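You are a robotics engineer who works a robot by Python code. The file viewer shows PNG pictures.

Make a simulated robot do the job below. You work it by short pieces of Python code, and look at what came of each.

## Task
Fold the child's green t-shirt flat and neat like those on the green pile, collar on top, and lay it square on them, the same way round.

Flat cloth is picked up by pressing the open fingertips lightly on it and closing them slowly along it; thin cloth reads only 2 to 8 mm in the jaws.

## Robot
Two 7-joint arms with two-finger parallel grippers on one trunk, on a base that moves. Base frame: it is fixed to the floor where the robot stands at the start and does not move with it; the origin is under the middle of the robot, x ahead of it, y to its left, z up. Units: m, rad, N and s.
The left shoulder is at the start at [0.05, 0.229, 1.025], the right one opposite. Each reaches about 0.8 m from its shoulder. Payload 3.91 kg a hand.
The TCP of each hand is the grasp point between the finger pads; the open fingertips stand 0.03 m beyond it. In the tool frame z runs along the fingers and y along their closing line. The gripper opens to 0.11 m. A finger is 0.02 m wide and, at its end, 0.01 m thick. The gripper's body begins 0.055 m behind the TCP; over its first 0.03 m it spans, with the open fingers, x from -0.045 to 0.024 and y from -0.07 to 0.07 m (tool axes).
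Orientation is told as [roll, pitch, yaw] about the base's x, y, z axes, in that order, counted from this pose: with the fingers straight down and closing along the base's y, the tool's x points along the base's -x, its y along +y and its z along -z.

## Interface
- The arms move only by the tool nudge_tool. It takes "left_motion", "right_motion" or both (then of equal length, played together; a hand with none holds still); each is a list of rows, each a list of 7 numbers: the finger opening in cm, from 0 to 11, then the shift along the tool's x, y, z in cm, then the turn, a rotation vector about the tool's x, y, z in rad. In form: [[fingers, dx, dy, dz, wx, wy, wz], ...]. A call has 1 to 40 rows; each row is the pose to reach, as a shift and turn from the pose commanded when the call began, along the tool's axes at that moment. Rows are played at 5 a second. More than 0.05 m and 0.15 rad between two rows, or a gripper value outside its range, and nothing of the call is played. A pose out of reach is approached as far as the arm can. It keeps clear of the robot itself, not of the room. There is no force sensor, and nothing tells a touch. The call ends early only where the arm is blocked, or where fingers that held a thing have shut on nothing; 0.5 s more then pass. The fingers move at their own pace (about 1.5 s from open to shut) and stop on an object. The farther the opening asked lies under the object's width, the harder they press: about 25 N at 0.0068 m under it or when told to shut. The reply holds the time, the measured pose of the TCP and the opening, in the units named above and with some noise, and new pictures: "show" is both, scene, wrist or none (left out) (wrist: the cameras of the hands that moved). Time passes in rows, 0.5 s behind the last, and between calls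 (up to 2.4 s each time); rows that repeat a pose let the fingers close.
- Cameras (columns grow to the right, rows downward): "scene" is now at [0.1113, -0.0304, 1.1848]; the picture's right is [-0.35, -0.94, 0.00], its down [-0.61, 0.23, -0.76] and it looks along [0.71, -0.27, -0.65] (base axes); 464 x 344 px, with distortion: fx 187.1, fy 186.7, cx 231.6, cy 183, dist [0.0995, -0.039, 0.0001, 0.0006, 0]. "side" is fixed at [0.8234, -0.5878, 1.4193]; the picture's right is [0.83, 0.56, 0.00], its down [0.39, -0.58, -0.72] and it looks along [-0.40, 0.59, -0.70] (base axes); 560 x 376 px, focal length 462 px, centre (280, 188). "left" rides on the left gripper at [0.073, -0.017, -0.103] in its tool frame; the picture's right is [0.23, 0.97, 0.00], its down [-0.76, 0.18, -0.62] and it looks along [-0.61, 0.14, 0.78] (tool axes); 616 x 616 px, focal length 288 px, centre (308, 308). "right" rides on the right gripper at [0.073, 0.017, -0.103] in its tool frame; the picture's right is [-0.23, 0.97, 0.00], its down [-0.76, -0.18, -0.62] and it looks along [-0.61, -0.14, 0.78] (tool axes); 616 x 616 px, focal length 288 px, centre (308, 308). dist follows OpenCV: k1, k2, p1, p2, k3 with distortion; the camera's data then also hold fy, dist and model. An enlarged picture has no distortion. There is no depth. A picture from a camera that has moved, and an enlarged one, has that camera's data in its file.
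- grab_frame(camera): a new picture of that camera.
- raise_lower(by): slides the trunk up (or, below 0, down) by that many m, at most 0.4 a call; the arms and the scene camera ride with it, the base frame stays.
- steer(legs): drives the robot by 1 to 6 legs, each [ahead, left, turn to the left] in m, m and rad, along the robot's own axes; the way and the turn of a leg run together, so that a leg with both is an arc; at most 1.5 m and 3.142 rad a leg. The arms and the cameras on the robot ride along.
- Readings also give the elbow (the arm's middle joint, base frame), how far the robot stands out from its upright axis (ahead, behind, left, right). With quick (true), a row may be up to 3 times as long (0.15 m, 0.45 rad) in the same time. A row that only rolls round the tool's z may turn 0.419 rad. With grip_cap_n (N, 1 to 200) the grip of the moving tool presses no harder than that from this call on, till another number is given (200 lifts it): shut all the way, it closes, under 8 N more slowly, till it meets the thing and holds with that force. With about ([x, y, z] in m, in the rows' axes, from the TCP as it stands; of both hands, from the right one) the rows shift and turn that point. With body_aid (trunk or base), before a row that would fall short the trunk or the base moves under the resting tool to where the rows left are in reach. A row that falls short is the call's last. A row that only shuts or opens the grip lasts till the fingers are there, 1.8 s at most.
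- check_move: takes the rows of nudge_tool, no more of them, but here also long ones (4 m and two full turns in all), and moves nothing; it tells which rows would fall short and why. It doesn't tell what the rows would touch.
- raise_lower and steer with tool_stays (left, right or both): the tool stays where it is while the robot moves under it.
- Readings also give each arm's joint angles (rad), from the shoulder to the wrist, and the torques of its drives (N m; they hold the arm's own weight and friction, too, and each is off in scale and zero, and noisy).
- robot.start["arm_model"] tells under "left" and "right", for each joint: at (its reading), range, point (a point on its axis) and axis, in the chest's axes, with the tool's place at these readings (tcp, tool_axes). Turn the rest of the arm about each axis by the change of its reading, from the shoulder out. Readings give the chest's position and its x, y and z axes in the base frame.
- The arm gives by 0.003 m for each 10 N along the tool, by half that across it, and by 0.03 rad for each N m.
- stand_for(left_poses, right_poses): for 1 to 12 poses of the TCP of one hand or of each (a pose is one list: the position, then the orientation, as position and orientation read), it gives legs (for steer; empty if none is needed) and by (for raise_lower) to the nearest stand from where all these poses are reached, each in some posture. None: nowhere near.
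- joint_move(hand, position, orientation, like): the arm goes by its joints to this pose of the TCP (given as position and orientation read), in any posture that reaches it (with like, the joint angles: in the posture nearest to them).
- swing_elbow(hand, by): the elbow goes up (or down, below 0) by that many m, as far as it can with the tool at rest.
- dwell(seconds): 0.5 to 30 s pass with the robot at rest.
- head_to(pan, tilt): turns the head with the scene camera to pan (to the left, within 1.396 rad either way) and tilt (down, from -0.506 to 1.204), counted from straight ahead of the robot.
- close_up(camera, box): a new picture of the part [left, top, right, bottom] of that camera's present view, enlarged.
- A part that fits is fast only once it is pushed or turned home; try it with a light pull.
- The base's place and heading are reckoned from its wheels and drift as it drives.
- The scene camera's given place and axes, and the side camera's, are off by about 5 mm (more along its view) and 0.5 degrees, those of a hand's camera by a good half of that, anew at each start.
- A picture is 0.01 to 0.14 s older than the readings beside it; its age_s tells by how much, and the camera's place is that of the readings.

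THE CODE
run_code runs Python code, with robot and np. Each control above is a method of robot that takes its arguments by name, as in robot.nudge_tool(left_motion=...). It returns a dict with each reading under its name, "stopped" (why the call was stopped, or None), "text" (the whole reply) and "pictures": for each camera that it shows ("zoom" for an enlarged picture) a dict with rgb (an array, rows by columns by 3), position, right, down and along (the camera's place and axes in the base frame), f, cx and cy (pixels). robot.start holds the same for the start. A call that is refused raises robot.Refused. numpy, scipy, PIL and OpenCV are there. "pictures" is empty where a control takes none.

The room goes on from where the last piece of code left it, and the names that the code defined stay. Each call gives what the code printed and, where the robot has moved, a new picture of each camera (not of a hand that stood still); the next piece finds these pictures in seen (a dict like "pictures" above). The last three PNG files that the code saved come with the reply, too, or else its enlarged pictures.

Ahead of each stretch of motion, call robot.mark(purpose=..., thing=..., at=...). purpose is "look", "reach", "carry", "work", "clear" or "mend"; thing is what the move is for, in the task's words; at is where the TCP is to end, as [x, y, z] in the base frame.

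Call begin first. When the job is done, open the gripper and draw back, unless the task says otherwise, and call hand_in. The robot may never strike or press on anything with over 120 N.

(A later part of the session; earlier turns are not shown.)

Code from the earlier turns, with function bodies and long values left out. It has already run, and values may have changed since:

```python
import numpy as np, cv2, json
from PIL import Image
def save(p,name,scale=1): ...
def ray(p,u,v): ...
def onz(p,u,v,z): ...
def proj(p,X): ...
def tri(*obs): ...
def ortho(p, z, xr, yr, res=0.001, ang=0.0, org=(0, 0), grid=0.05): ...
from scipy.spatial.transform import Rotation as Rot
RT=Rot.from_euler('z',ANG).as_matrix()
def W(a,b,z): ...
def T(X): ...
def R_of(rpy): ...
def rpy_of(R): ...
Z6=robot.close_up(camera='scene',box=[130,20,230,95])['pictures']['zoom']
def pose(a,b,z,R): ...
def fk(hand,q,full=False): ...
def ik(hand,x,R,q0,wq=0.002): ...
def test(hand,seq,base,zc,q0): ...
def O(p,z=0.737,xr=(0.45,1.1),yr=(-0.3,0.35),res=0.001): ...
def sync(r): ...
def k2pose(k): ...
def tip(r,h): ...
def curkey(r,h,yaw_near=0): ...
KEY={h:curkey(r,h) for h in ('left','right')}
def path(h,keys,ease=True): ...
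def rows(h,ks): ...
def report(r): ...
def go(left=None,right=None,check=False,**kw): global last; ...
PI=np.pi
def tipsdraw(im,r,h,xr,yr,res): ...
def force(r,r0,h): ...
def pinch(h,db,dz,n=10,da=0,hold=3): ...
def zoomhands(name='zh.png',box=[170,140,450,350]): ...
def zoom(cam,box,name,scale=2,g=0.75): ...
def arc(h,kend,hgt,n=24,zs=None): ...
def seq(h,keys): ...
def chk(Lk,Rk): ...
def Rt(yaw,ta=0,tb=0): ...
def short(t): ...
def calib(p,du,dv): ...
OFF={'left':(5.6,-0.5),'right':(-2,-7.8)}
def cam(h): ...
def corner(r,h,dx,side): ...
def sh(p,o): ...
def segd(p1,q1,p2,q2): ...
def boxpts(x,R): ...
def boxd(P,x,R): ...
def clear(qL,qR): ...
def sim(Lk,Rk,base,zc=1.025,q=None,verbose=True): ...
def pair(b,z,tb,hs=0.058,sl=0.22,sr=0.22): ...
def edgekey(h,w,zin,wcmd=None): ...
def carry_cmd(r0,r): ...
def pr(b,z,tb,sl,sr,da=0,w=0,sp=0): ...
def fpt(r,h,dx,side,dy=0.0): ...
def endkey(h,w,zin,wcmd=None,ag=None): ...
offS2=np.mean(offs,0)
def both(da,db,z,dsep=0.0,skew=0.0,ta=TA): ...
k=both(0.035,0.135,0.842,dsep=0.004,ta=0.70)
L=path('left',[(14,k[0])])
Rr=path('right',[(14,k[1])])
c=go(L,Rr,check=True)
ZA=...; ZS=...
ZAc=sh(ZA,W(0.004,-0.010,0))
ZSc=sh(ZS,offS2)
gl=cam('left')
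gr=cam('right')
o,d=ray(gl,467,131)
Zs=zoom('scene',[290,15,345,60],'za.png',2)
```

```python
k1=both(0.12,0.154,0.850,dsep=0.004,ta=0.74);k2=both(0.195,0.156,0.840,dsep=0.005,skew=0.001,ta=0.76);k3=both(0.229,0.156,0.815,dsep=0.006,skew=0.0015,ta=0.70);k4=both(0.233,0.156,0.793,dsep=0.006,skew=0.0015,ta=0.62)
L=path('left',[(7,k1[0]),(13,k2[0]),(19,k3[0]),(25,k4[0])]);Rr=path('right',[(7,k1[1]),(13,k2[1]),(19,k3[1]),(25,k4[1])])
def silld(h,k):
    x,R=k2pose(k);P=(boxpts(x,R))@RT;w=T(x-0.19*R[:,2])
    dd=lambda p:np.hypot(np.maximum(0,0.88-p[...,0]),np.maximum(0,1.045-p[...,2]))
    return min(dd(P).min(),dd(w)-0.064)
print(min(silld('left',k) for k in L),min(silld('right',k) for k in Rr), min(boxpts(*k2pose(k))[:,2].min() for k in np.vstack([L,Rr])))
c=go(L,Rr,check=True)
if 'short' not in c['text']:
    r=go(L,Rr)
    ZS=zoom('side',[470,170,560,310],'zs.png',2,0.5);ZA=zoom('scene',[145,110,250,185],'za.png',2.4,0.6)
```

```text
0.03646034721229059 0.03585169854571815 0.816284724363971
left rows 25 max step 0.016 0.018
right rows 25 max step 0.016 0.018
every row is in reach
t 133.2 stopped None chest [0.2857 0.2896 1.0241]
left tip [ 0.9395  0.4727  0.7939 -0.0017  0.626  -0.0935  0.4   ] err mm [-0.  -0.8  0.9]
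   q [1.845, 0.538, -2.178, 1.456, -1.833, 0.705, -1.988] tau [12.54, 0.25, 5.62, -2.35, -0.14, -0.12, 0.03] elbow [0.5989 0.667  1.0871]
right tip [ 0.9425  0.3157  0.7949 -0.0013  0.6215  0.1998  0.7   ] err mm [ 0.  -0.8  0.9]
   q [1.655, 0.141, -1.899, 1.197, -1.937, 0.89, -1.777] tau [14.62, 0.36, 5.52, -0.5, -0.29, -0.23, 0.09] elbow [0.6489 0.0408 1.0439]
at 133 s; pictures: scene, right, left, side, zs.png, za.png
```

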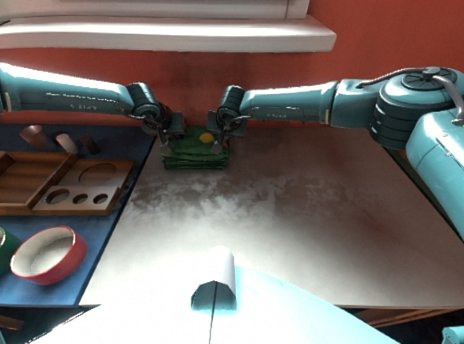

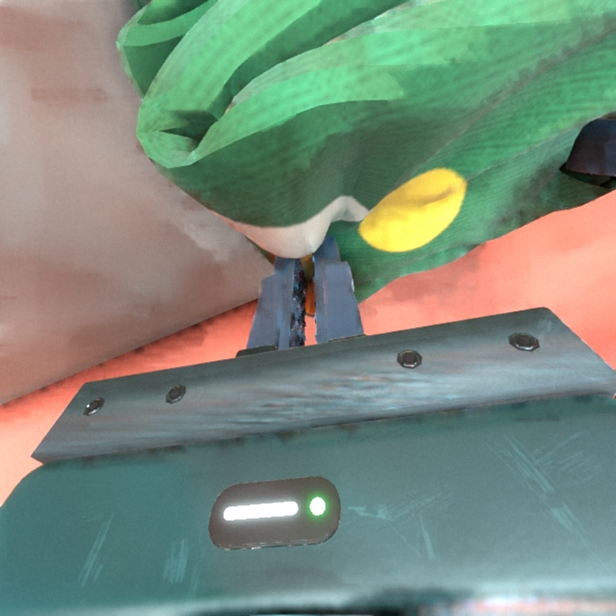

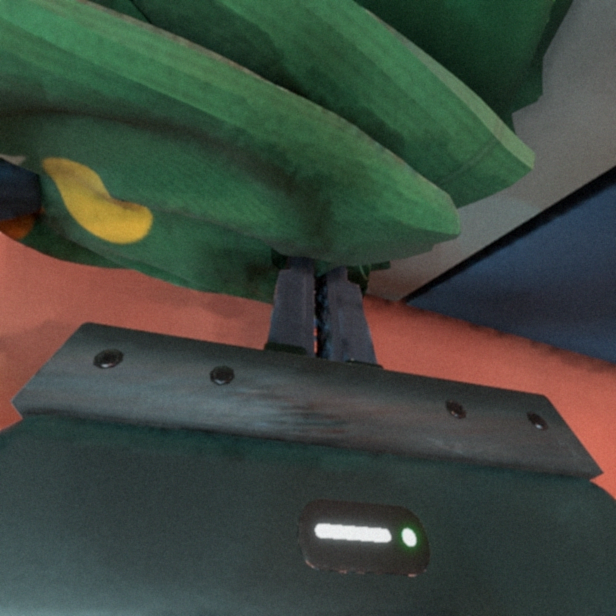

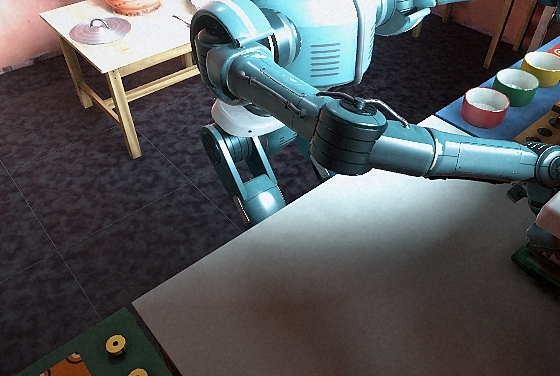

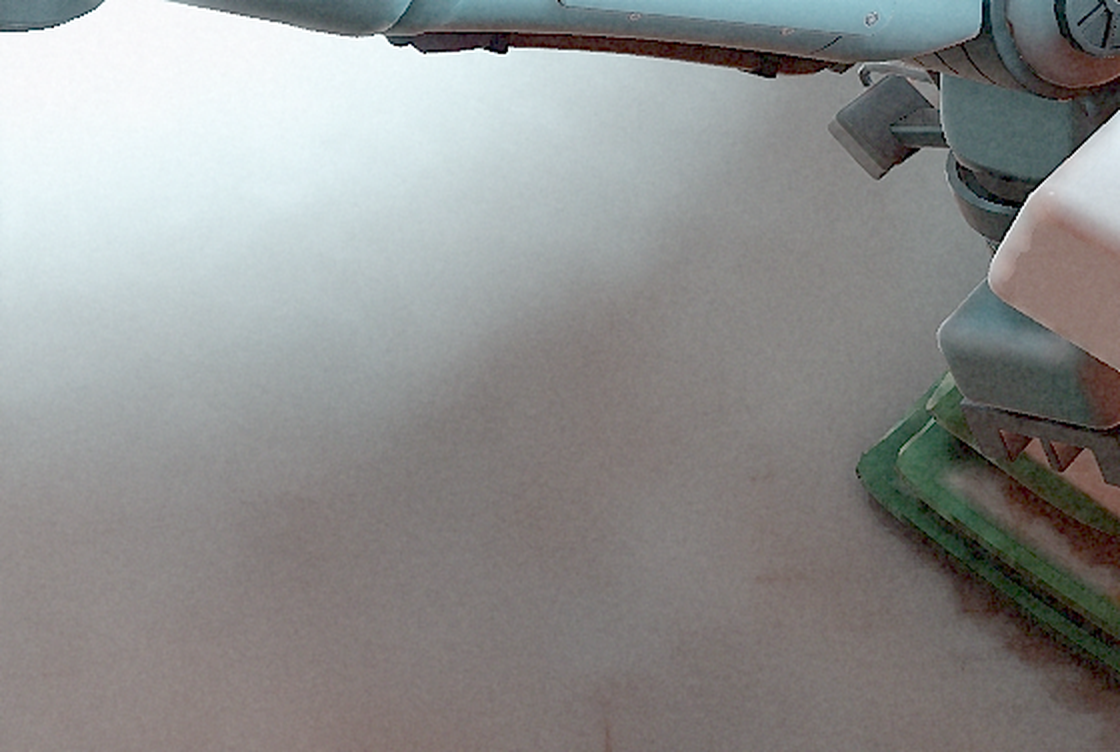

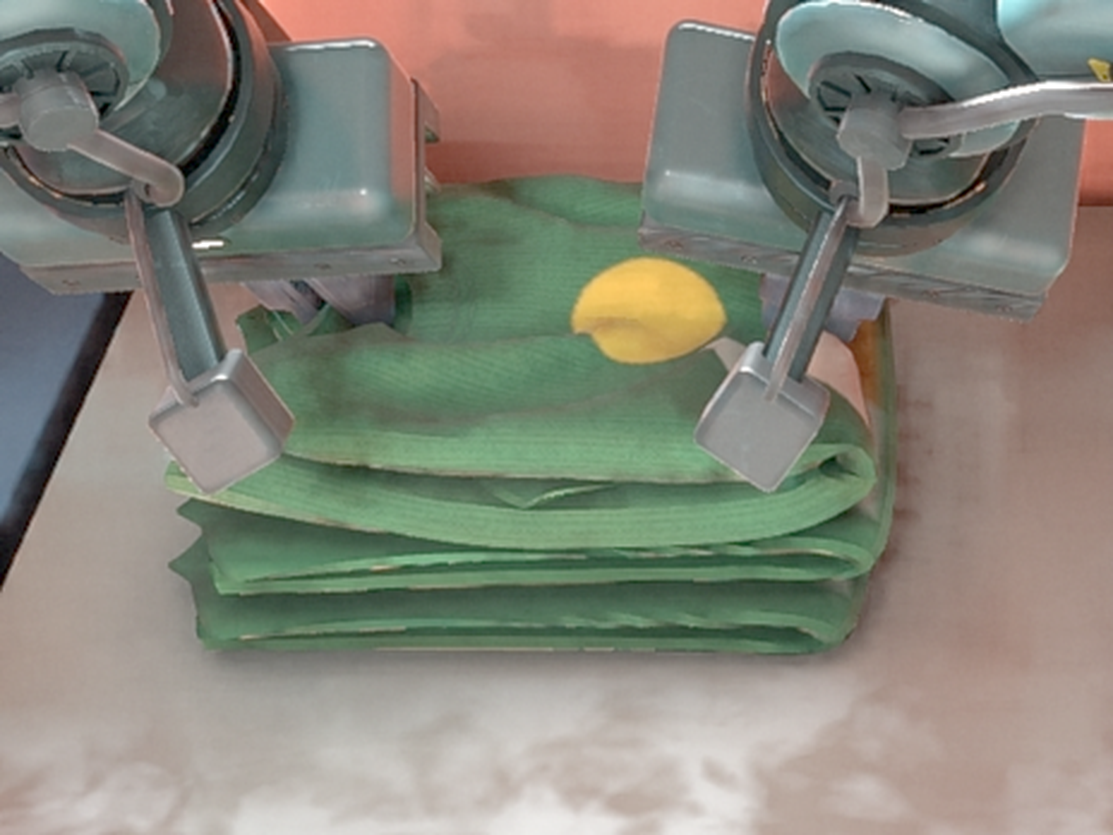

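```python
robot.mark(purpose='clear',thing='folded green t-shirt',at=list(W(0.90,0.40,0.85)))
kL=KEY['left'].copy();kR=KEY['right'].copy()
L=[];Rr=[]
for w in (0.0,0.010,0.015,0.020,0.025,0.030,0.035,0.039,0.042,0.042):
    we=max(w,0.006);u=(we-0.006)/0.036
    l=kL.copy();l[1]+=(we-0.006)/2*1.05;l[2]=0.7912;l[5]=-0.088+0.055*u;l[6]=100*w;L.append(l)
    q_=kR.copy();q_[1]-=(we-0.006)/2*1.05;q_[2]=0.7925;q_[5]=0.2-0.16*min(1,u*1.5);q_[6]=100*w;Rr.append(q_)
r=go(np.array(L),np.array(Rr))
ZA=zoom('scene',[145,110,250,185],'za.png',2.4,0.6)
```

```text
t 135.5 stopped None chest [0.2856 0.2898 1.0249]
left tip [ 0.9396  0.4916  0.7918 -0.0039  0.6213 -0.0364  4.18  ] err mm [ 0.1 -0.8  0.6]
   q [1.836, 0.559, -2.169, 1.456, -1.859, 0.749, -2.026] tau [13.19, 0.18, 6.04, -2.85, -0.41, -0.12, 0.11] elbow [0.5957 0.6737 1.0851]
right tip [ 0.942   0.2972  0.7926 -0.0008  0.6217  0.0442  4.27  ] err mm [-0.5 -0.5  0.1]
   q [1.681, 0.106, -1.944, 1.18, -1.934, 0.99, -1.831] tau [14.81, 0.34, 5.35, -1.35, -0.31, 0.09, 0.02] elbow [0.649  0.0512 1.0519]
at 136 s; pictures: scene, right, left, side, za.png
```

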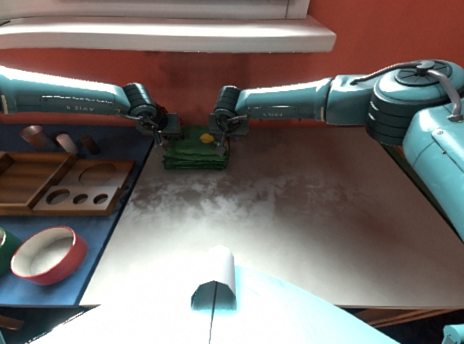

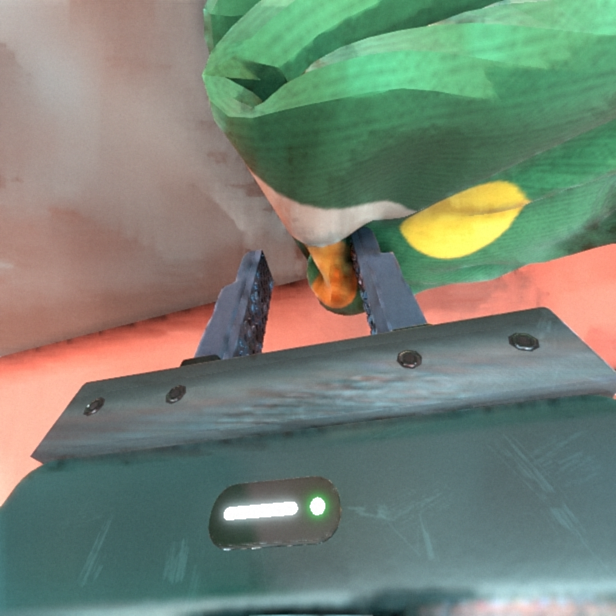

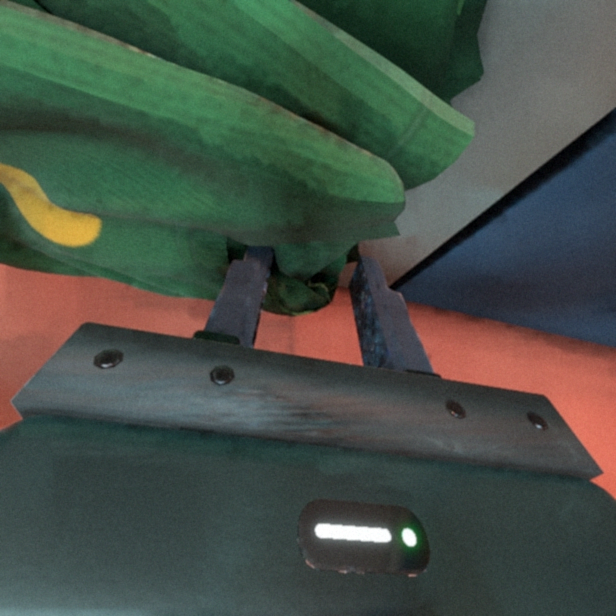

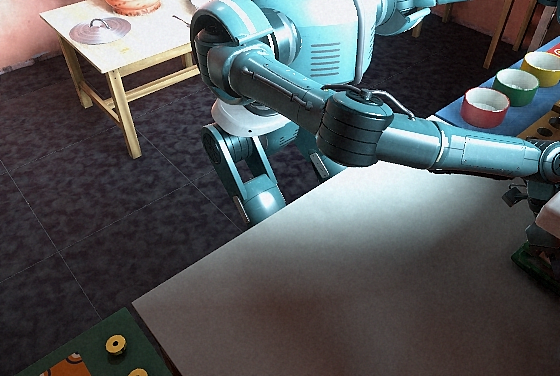

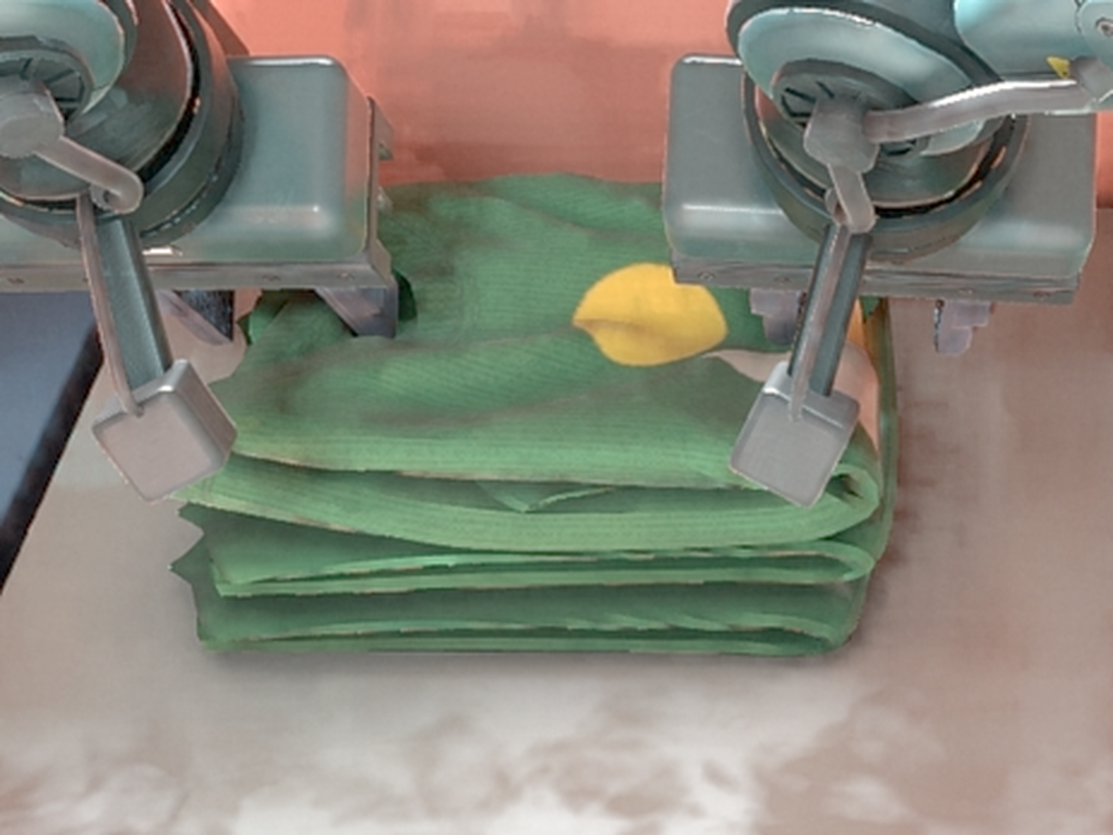

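```python
L=path('left',[(5,[0.922,0.499,0.828,0,0.64,-0.03,4.2]),(14,[0.835,0.545,0.872,0,0.50,0,4.2])])
Rr=path('right',[(5,[0.924,0.297,0.829,0,0.64,0.03,4.2]),(14,[0.835,0.235,0.872,0,0.50,0,4.2])])
print(min(silld('left',k) for k in L),min(silld('right',k) for k in Rr))
c=go(L,Rr,check=True)
if 'short' not in c['text']:
    r=go(L,Rr)
    ZS=zoom('side',[500,215,560,310],'zs.png',2,0.5);ZA=zoom('scene',[152,112,240,178],'za.png',2.4,0.6)
```

```text
0.03279361528789981 0.030223402370016236
left rows 14 max step 0.016 0.024
right rows 14 max step 0.017 0.024
every row is in reach
t 139.1 stopped None chest [0.2859 0.2897 1.024 ]
left tip [ 0.8353  0.544   0.8724 -0.0001  0.501  -0.0044  4.18  ] err mm [ 0.3 -1.   0.4]
   q [2.145, 0.859, -2.185, 1.847, -1.679, 1.011, -2.15] tau [10.29, -3.33, 6.67, -2.77, -0.3, -0.14, 0.06] elbow [0.5157 0.7464 1.131 ]
right tip [0.835  0.2343 0.8717 0.0014 0.501  0.0024 4.25  ] err mm [ 0.  -0.7 -0.3]
   q [1.937, 0.403, -1.897, 1.719, -1.761, 1.222, -1.758] tau [13.53, 0.14, 6.59, -1.67, -0.41, -0.14, -0.04] elbow [ 0.6162 -0.0381  1.1229]
at 139 s; pictures: scene, right, left, side, zs.png, za.png
```

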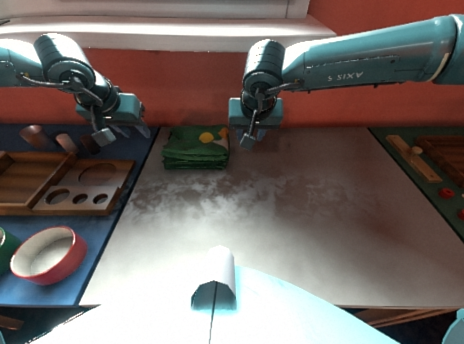

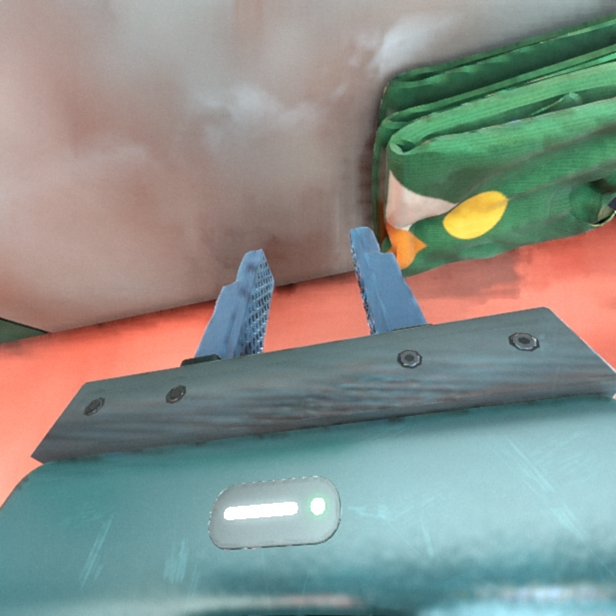

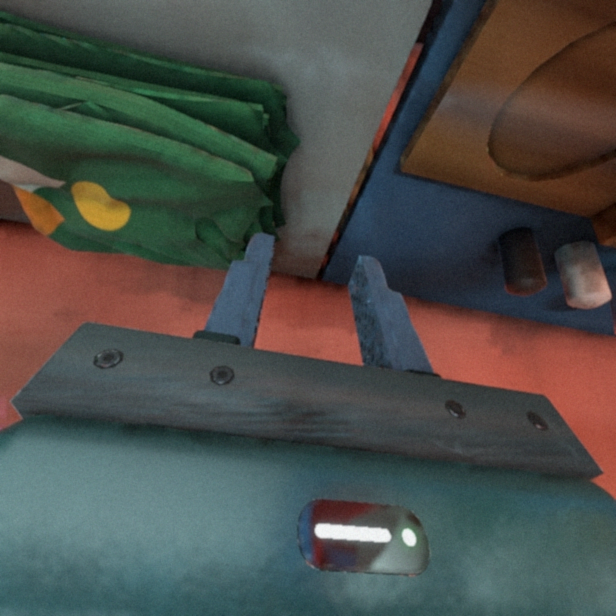

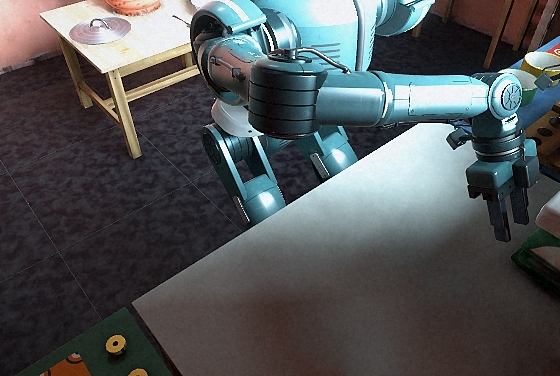

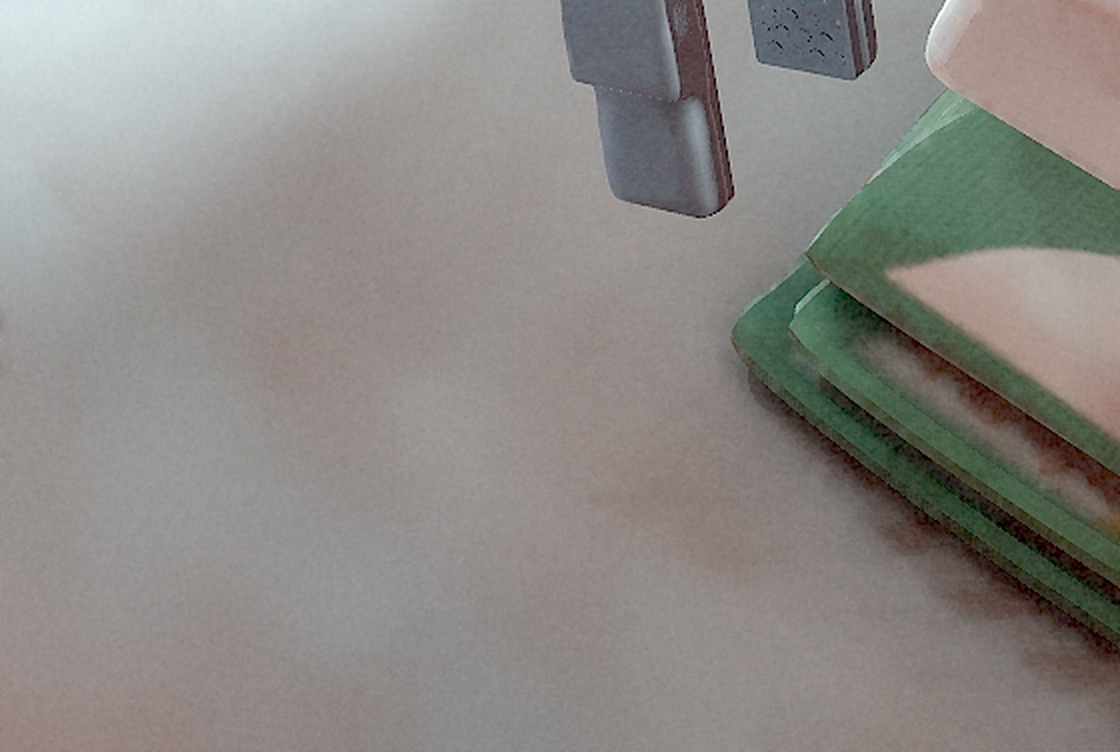

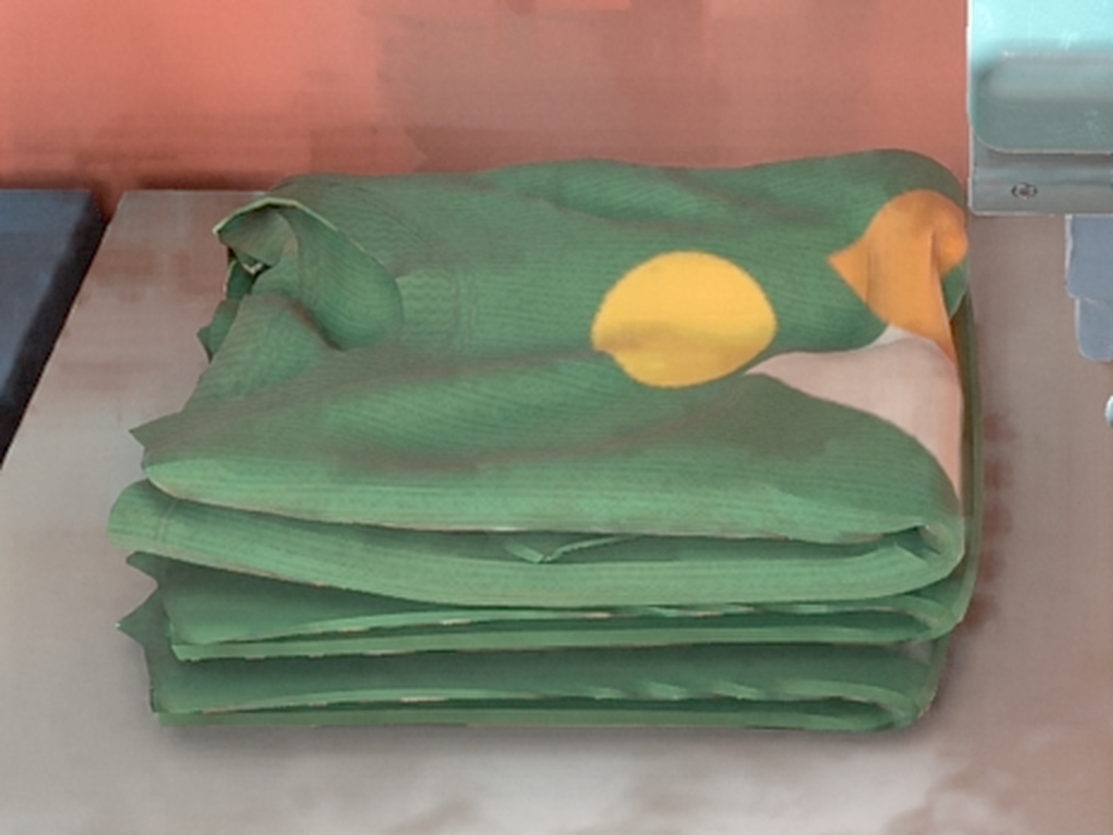

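```python
ZAc=sh(ZA,W(0.004,-0.010,0))
ZL=calib(zoom('left',[0,10,310,290],'zl.png',1.8,0.5),*OFF['left'])
ZR=calib(zoom('right',[360,20,616,290],'zr.png',1.8,0.7),*OFF['right'])
ZA3=zoom('scene',[160,120,200,155],'za3.png',2.2,0.5)
```

```text
at 139 s; pictures: zl.png, zr.png, za3.png
```

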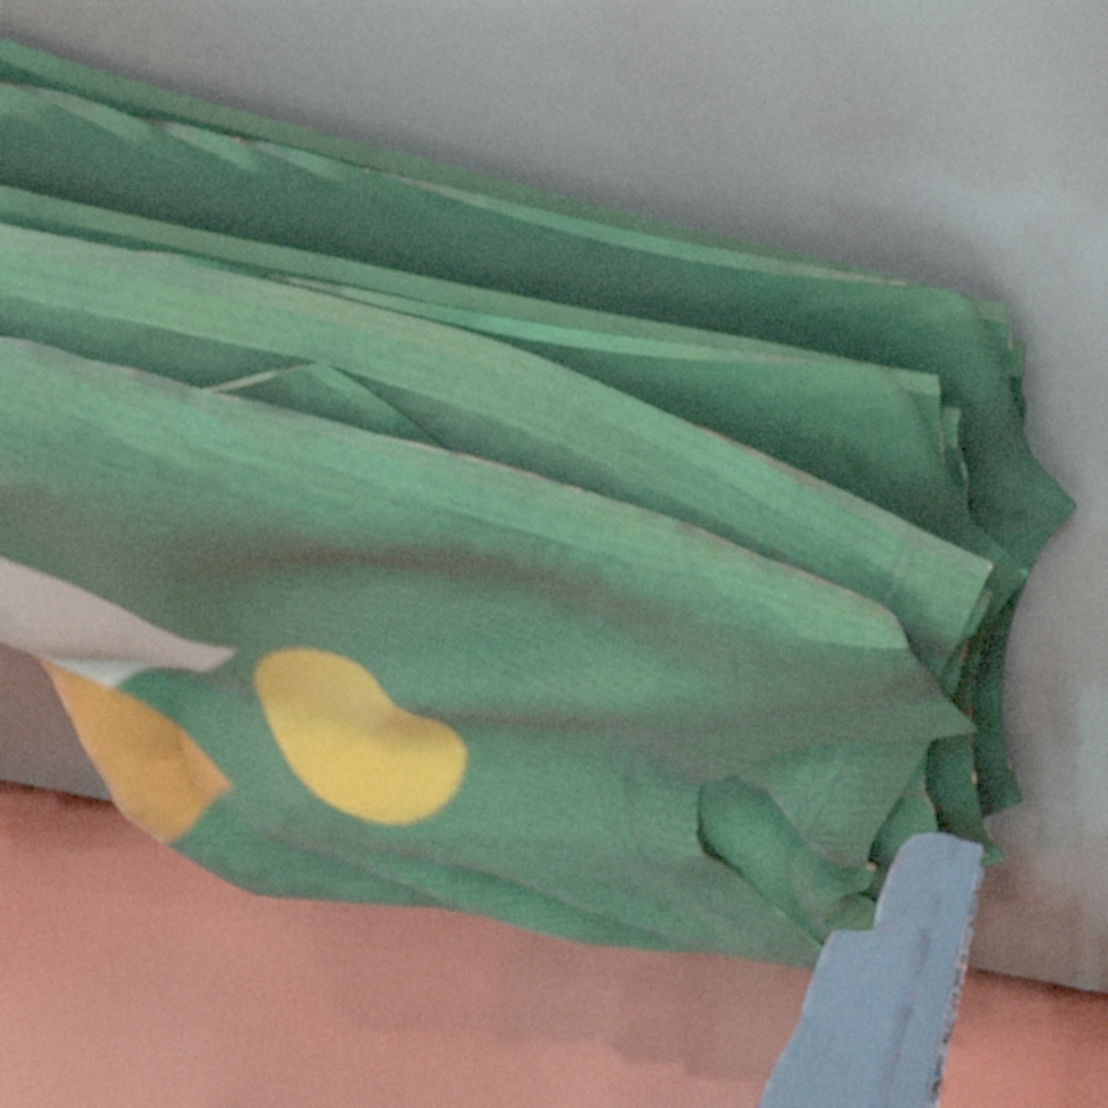

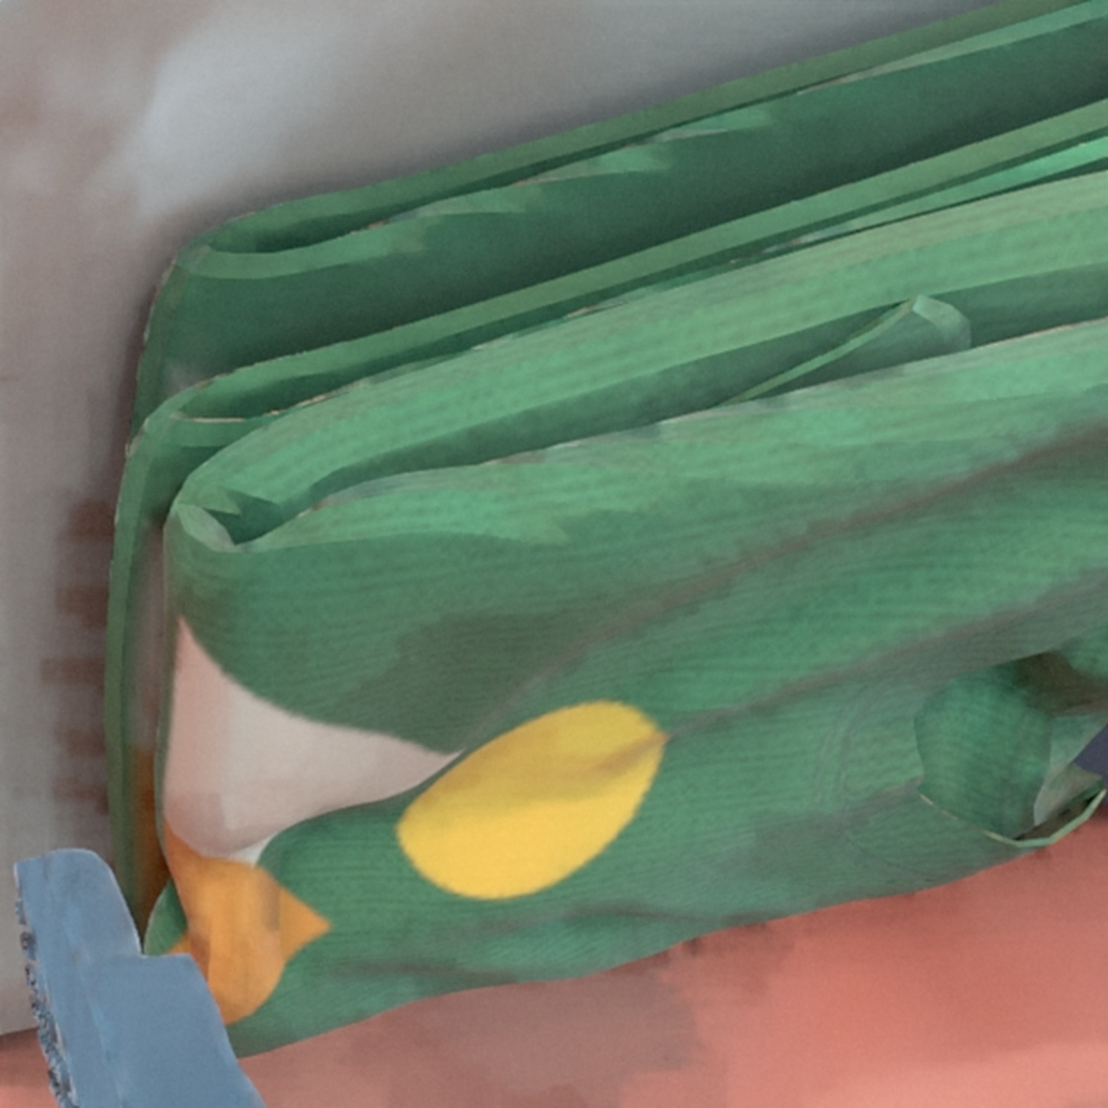

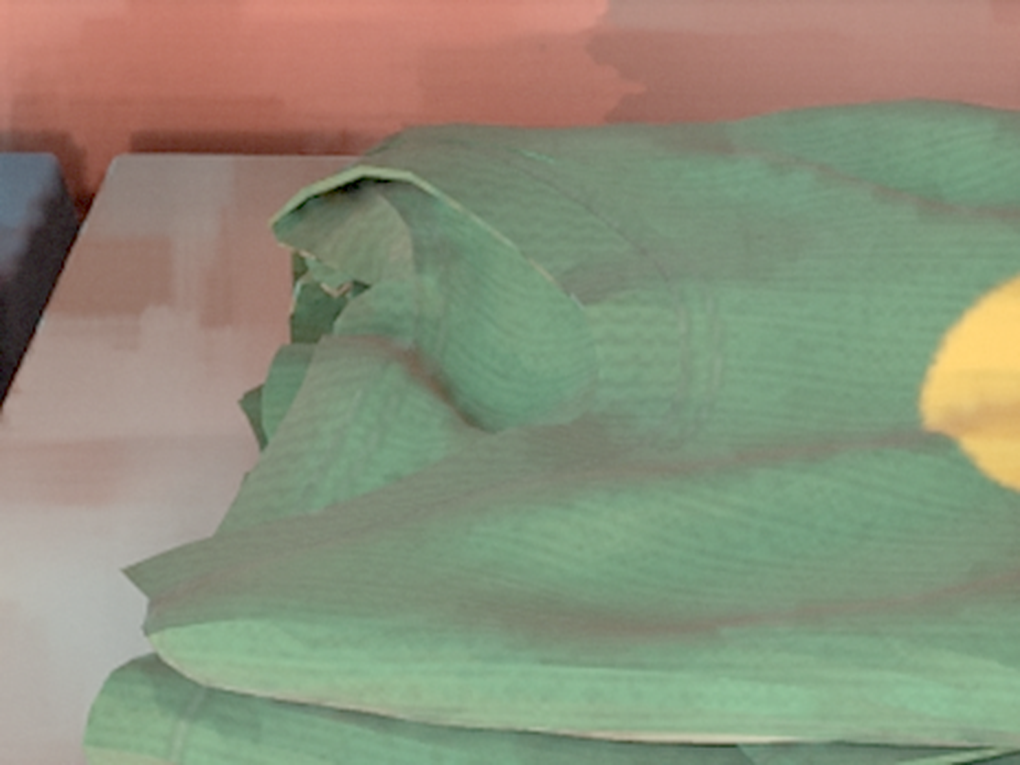

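```python
def t3(nm,s=None,l=None,r_=None):
    obs=[]
    if s: obs.append((ZAc,s[0]/2.4,s[1]/2.4))
    if l: obs.append((ZL,l[0]/1.8,l[1]/1.8))
    if r_: obs.append((ZR,r_[0]/1.8,r_[1]/1.8))
    X,e=tri(*obs);print(nm,T(X),e)
t3('white peak',(745,372),(236,652),(462,752))
t3('orange peak',(828,260),(233,786),(331,928))
t3('valley',(892,326),(110,688),(256,864))
t3('sleeve tip',(541,561),(315,364),(917,295))
t3('sun left',(592,343),(467,755),(667,738))
t3('neck bottom',(401,305),(697,820),(917,730))
t3('near neck',(130,431),(975,730))
t3('near shoulder',(143,465),(906,645))
t3('hem near',(108,535),(992,563))
t3('far neck',(215,231),None,(1103,790))
t3('far collar top',(272,199),None,(1035,846))
t3('fold near',(962,555),None,(175,503))
t3('white corner',(960,497),None,(182,615))
t3('pile2 hem',(172,655),(938,375))
t3('pile2 neck',(125,558),(1028,570))
t3('pile1 neck',(117,628),(1076,508))
t3('pile1 hem',(155,722),(1006,303))
t3('pile2 far neck',(196,333),(1002,858))
t3('orange top',(915,190),(165,843),(228,1022))
t3('far fold hump',(890,150),(262,895),(240,1057))
t3('far mid hump',(590,158),(600,945),(590,975))
```

```text
white peak [0.9102 0.3539 0.8006] [0.0045, 0.0007, 0.005]
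orange peak [0.9501 0.3345 0.8094] [0.0059, 0.0002, 0.006]
valley [0.9296 0.3169 0.8027] [0.0055, 0.0002, 0.0056]
sleeve tip [0.8438 0.3988 0.7912] [0.0027, 0.0015, 0.0037]
sun left [0.9244 0.3963 0.8003] [0.0053, 0.0029, 0.0025]
neck bottom [0.9351 0.4476 0.8017] [0.0035, 0.0006, 0.0039]
near neck [0.8922 0.5126 0.79  ] [0.0011, 0.0011]
near shoulder [0.8624 0.4988 0.8014] [0.0001, 0.0001]
hem near [0.8567 0.5114 0.7828] [0.001, 0.001]
far neck [0.971  0.5057 0.8022] [0.005, 0.005]
far collar top [0.9701 0.4871 0.8131] [0.0051, 0.0051]
fold near [0.8658 0.2999 0.7741] [0.0017, 0.0017]
white corner [0.8845 0.301  0.7791] [0.0028, 0.0028]
pile2 hem [0.8376 0.4964 0.7609] [0.0004, 0.0004]
pile2 neck [0.8745 0.5176 0.7608] [0.0003, 0.0003]
pile1 neck [0.8738 0.5257 0.7378] [0.0005, 0.0005]
pile1 hem [0.8346 0.5055 0.7403] [0.0004, 0.0004]
pile2 far neck [0.9737 0.5221 0.7634] [0.0022, 0.0022]
orange top [0.9685 0.3119 0.819 ] [0.0057, 0.0005, 0.0058]
far fold hump [0.9955 0.3193 0.8153] [0.0067, 0.0006, 0.0069]
far mid hump [1.0024 0.4072 0.8074] [0.0059, 0.0011, 0.0063]
at 139 s; pictures: none, as the robot has not moved
```

```python
def keyR(p,psi,t,w,roll=0.0,yaw_near=0):
    R=Rot.from_euler('z',psi).as_matrix()@Rot.from_euler('y',-t).as_matrix()@Rot.from_euler('z',roll).as_matrix()
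    tb,nta,yaw=Rot.from_matrix(R).as_euler('XYZ');yaw+=2*PI*np.round((yaw_near-yaw)/(2*PI))
    return np.r_[p,yaw,-nta,tb,w]
for psi in (-0.9,-0.75,-0.6,-0.45):
    k=keyR([0.945,0.565,0.828],psi,0.87,8.0)
    km=keyR([0.885,0.562,0.848],psi*0.55,0.78,6.5)
    L=path('left',[(7,km),(14,k)])
    print(psi,k,min(silld('left',kk) for kk in L),min(boxpts(*k2pose(kk))[:,2].min() for kk in L))
    c=go(L,None,check=True)
    if 'short' not in c['text']: break
```

```text
-0.9 [ 0.945   0.565   0.828  -1.0978  0.4951 -0.7483  8.    ] 0.02089984355291609 0.817481357910867
left rows 14 max step 0.013 0.107
left hand would fall short: row 8, 9, 10, 11, 12, 13, 14 (row 8: joint 7 at its end (1 is at the shoulder); short by 0.008 m and 0.052 rad; another posture of the arm reaches the last pose; with body_aid the robot looks for a place from which the rows are in reach)
-0.75 [ 0.945   0.565   0.828  -0.9653  0.5935 -0.6796  8.    ] 0.030941187905536738 0.817481357910867
left rows 14 max step 0.013 0.094
left hand would fall short: row 9, 10, 11, 12, 13, 14 (row 9: joint 7 at its end (1 is at the shoulder); short by 0.006 m and 0.035 rad; another posture of the arm reaches the last pose; with body_aid the robot looks for a place from which the rows are in reach)
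-0.6 [ 0.945   0.565   0.828  -0.815   0.6826 -0.5898  8.    ] 0.041306916664243645 0.817481357910867
left rows 14 max step 0.012 0.083
left hand would fall short: row 11, 12, 13, 14 (row 11: joint 7 at its end (1 is at the shoulder); short by 0.012 m and 0.052 rad; another posture of the arm reaches the last pose; with body_aid the robot looks for a place from which the rows are in reach)
-0.45 [ 0.945   0.565   0.828  -0.6429  0.7591 -0.476   8.    ] 0.050511267984938296 0.817481357910867
left rows 14 max step 0.012 0.073
every row is in reach
at 139 s; pictures: scene, side
```

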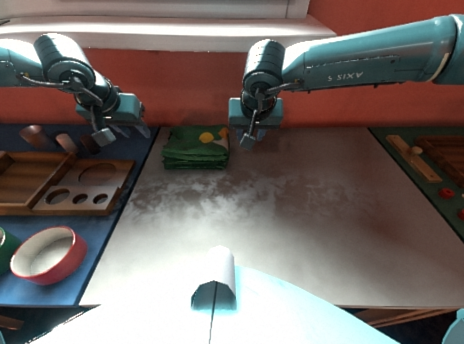

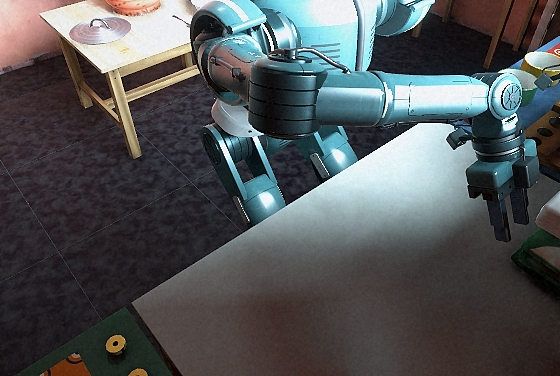

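```python
k=keyR([0.965,0.595,0.828],-0.42,0.87,0.0);km=keyR([0.895,0.575,0.848],-0.22,0.76,2.0)
L=path('left',[(6,km),(13,k)])
print(min(silld('left',kk) for kk in L),min(boxpts(*k2pose(kk))[:,2].min() for kk in L))
c=go(L,None,check=True)
if 'short' not in c['text']:
    robot.mark(purpose='look',thing='folded green t-shirt (layers at the open end)',at=list(k2pose(k)[0]))
    r=go(L,None)
    ZL2=calib(robot.close_up(camera='left',box=[40,80,300,340])['pictures']['zoom'],*OFF['left'])
    Image.fromarray((255*(ZL2['rgb'][::-1,::-1]/255.)**0.5).astype(np.uint8)).resize((1109,1109),Image.LANCZOS).save('zl.png')
```

```text
0.03770157075878926 0.817481357910867
left rows 13 max step 0.015 0.077
left hand would fall short: row 12, 13 (row 12: joint 7 at its end (1 is at the shoulder); short by 0.01 m and 0.035 rad; another posture of the arm reaches the last pose; with body_aid the robot looks for a place from which the rows are in reach)
at 139 s; pictures: scene, side
```

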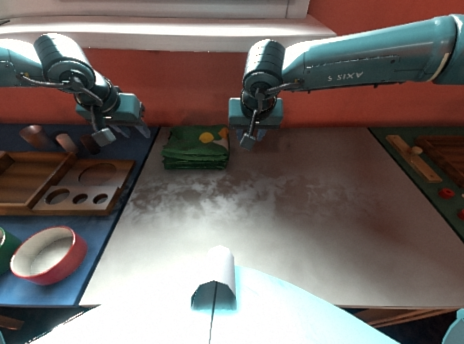

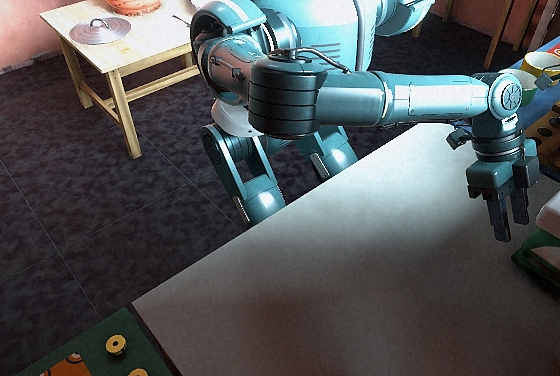

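```python
k=keyR([0.965,0.595,0.828],-0.42,0.87,0.0,roll=0.15);km=keyR([0.895,0.575,0.848],-0.22,0.76,2.0,roll=0.08)
L=path('left',[(6,km),(13,k)])
print(min(silld('left',kk) for kk in L),min(boxpts(*k2pose(kk))[:,2].min() for kk in L))
c=go(L,None,check=True)
if 'short' not in c['text']:
    robot.mark(purpose='look',thing='folded green t-shirt (layers at the open end)',at=list(k2pose(k)[0]))
    r=go(L,None)
    ZL2=calib(robot.close_up(camera='left',box=[30,60,310,340])['pictures']['zoom'],*OFF['left'])
    Image.fromarray((255*(ZL2['rgb'][::-1,::-1]/255.)**0.5).astype(np.uint8)).resize((1109,1109),Image.LANCZOS).save('zl.png')
```

```text
0.03770157075878948 0.8138995602105671
left rows 13 max step 0.015 0.070
every row is in reach
t 142.2 stopped None chest [0.2859 0.2898 1.0258]
left tip [ 0.9634  0.5938  0.8279 -0.4491  0.7697 -0.4439  0.    ] err mm [-1.6 -1.2 -0.1]
   q [1.497, 0.934, -1.637, 1.347, -1.564, 0.574, -3.019] tau [13.04, 0.22, 6.83, -0.93, -0.05, -0.78, 0.08] elbow [0.5287 0.7595 1.01  ]
right tip [0.8352 0.234  0.8715 0.0003 0.501  0.0019 4.25  ] err mm [ 0.2 -1.  -0.5]
   q [1.936, 0.401, -1.902, 1.719, -1.765, 1.218, -1.754] tau [13.49, -0.26, 6.73, -1.32, -0.4, -0.12, 0.04] elbow [ 0.6162 -0.0383  1.1239]
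at 142 s; pictures: scene, left, side, zl.png
```

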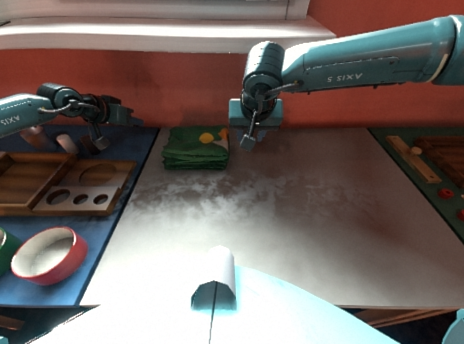

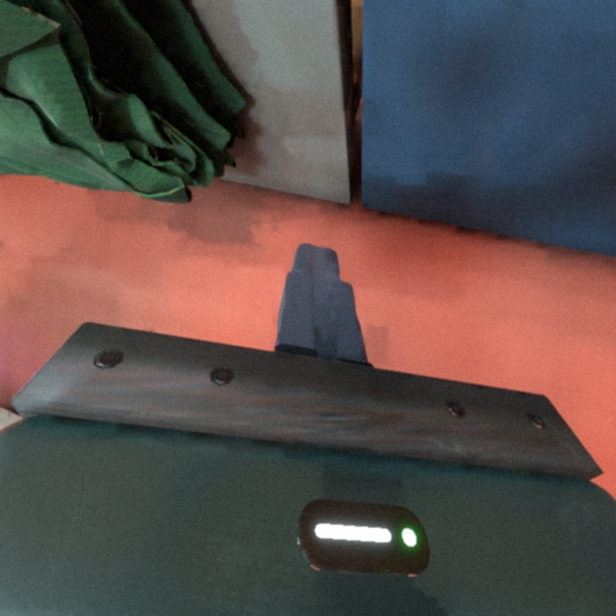

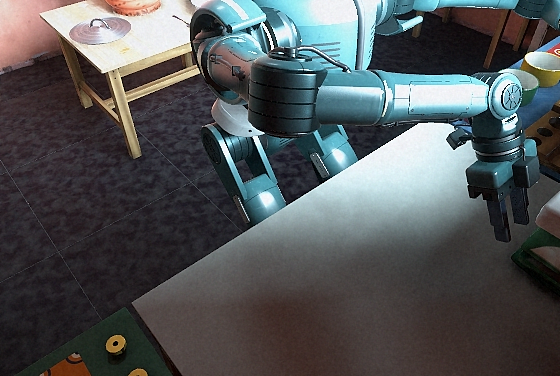

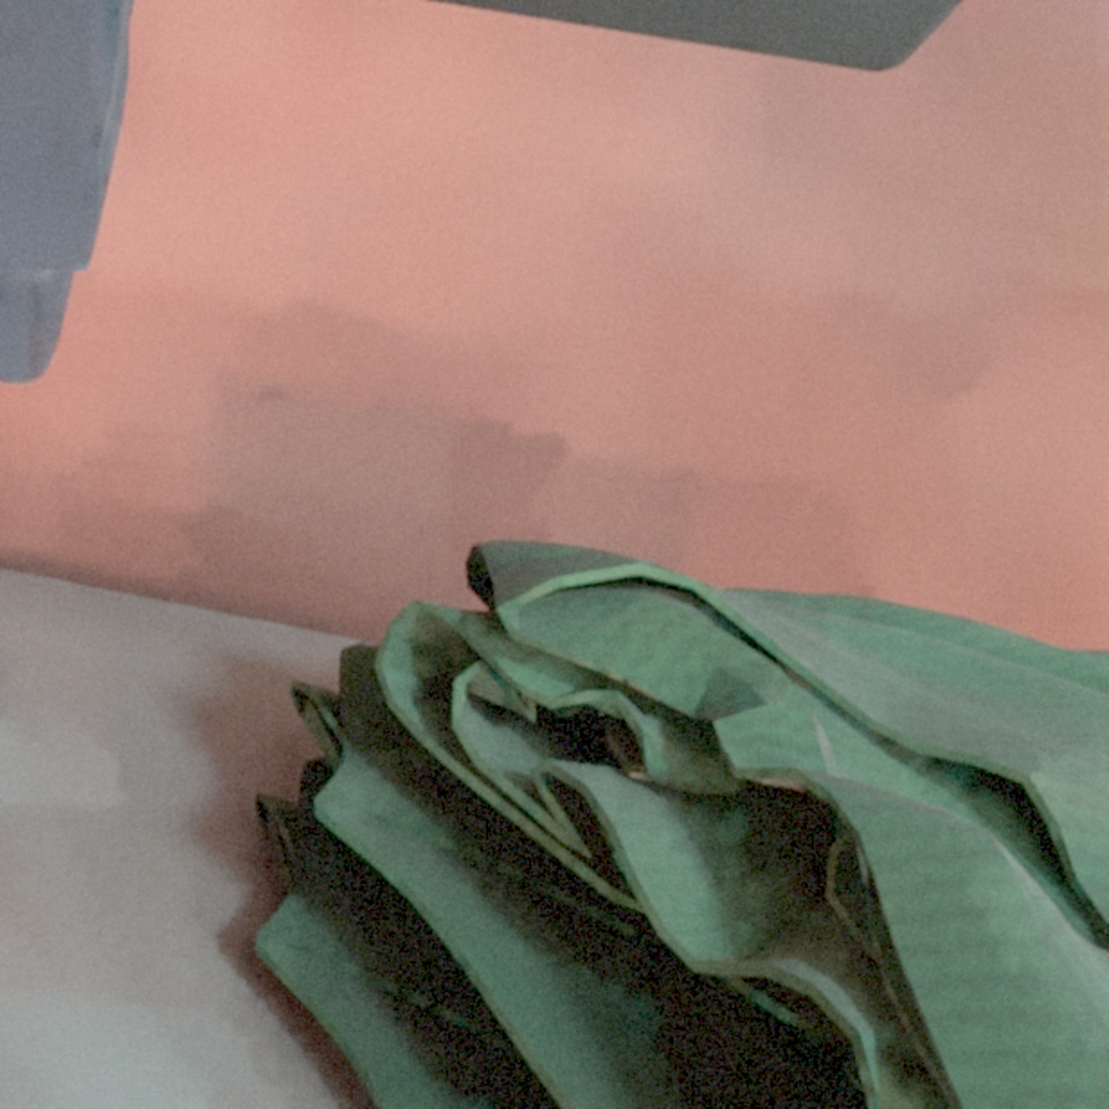

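```python
ZL3=calib(robot.close_up(camera='left',box=[0,0,260,260])['pictures']['zoom'],*OFF['left'])
def section(p,b,ar,zr,res=0.0002):
    a=np.arange(ar[1],ar[0],-res);z=np.arange(zr[1],zr[0],-res);A_,Z_=np.meshgrid(a,z)
    X=np.stack([A_,np.full_like(A_,b),Z_],-1).reshape(-1,3)@RT.T
    uv=proj(p,X).reshape(len(z),len(a),2).astype(np.float32)
    im=cv2.remap(np.ascontiguousarray(p['rgb']),uv[...,0],uv[...,1],cv2.INTER_CUBIC);im=(255*(im/255.)**0.5).astype(np.uint8)
    for g in np.arange(np.ceil(zr[0]*50)/50,zr[1],0.02):
        y=int((zr[1]-g)/res);cv2.line(im,(0,y),(len(a),y),(255,255,0),1);cv2.putText(im,'%.2f'%g,(0,y),0,0.5,(0,255,255),1)
    for g in np.arange(np.ceil(ar[0]*50)/50,ar[1],0.02):
        x=int((ar[1]-g)/res);cv2.putText(im,'%.2f'%g,(x-15,12),0,0.5,(0,255,255),1);cv2.line(im,(x,12),(x,25),(255,255,0),1)
    return im
Image.fromarray(section(ZL3,0.508,(0.83,1.04),(0.73,0.84))).save('o1.png')
Image.fromarray((255*(ZL3['rgb'][::-1,::-1]/255.)**0.5).astype(np.uint8)).resize((1000,1000),Image.LANCZOS).save('zl.png')
```

```text
at 142 s; pictures: o1.png, zl.png
```

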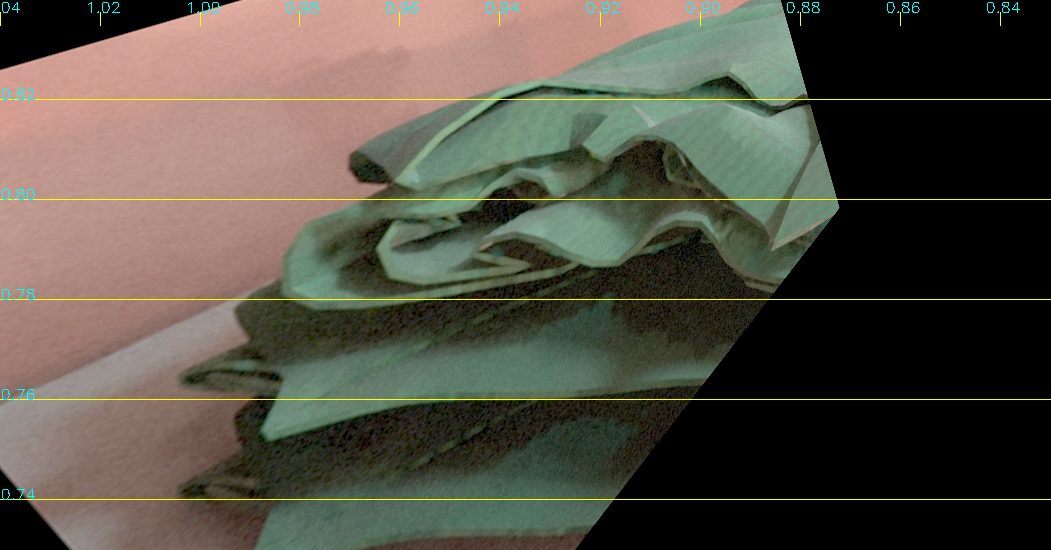

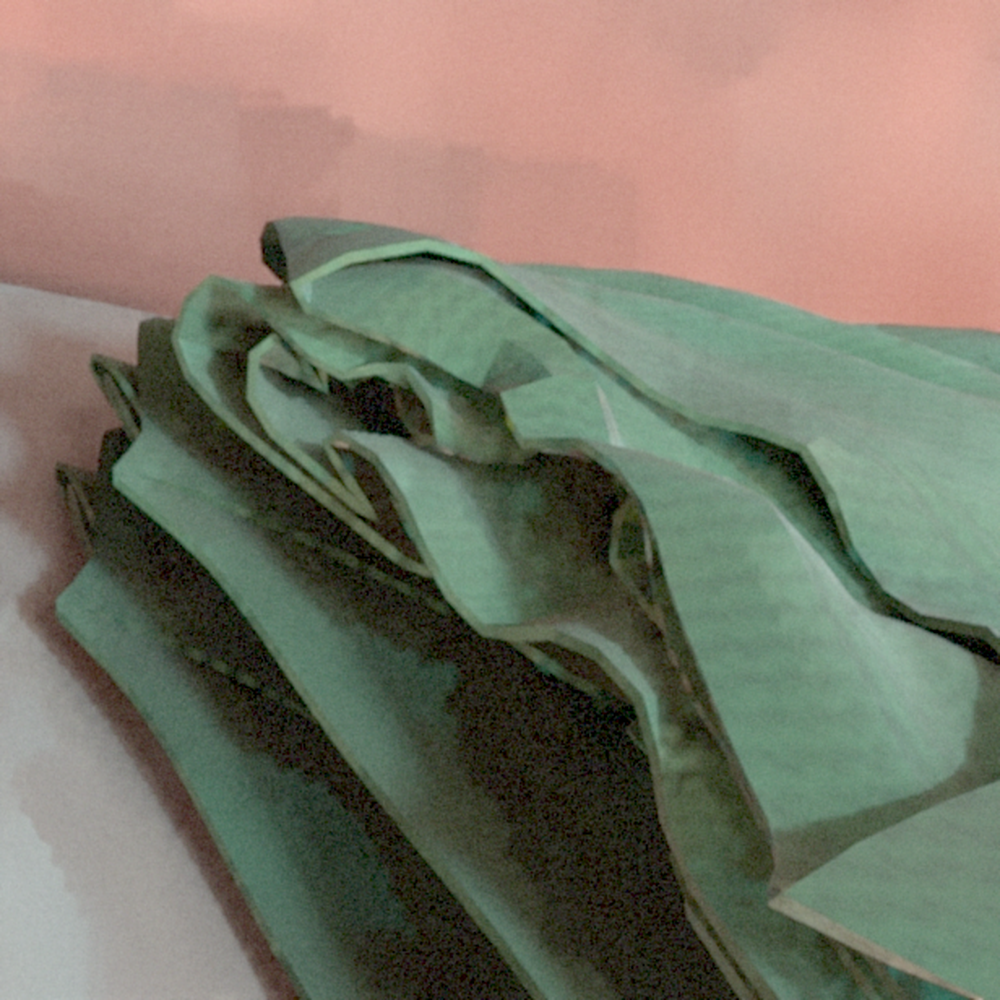

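```python
import inspect
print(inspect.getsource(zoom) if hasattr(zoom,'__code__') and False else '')
print(KEY)
z1=zoom('scene',[152,112,240,178],'s_now.png')
z2=robot.grab_frame(camera='side')
from PIL import Image
Image.fromarray(z2['pictures']['side']['rgb']).resize((1120,752)).save('side_now.png')
```

```text
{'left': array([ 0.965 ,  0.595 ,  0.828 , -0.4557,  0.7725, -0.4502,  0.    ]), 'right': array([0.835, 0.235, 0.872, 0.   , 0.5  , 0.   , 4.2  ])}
at 142 s; pictures: s_now.png, side_now.png
```

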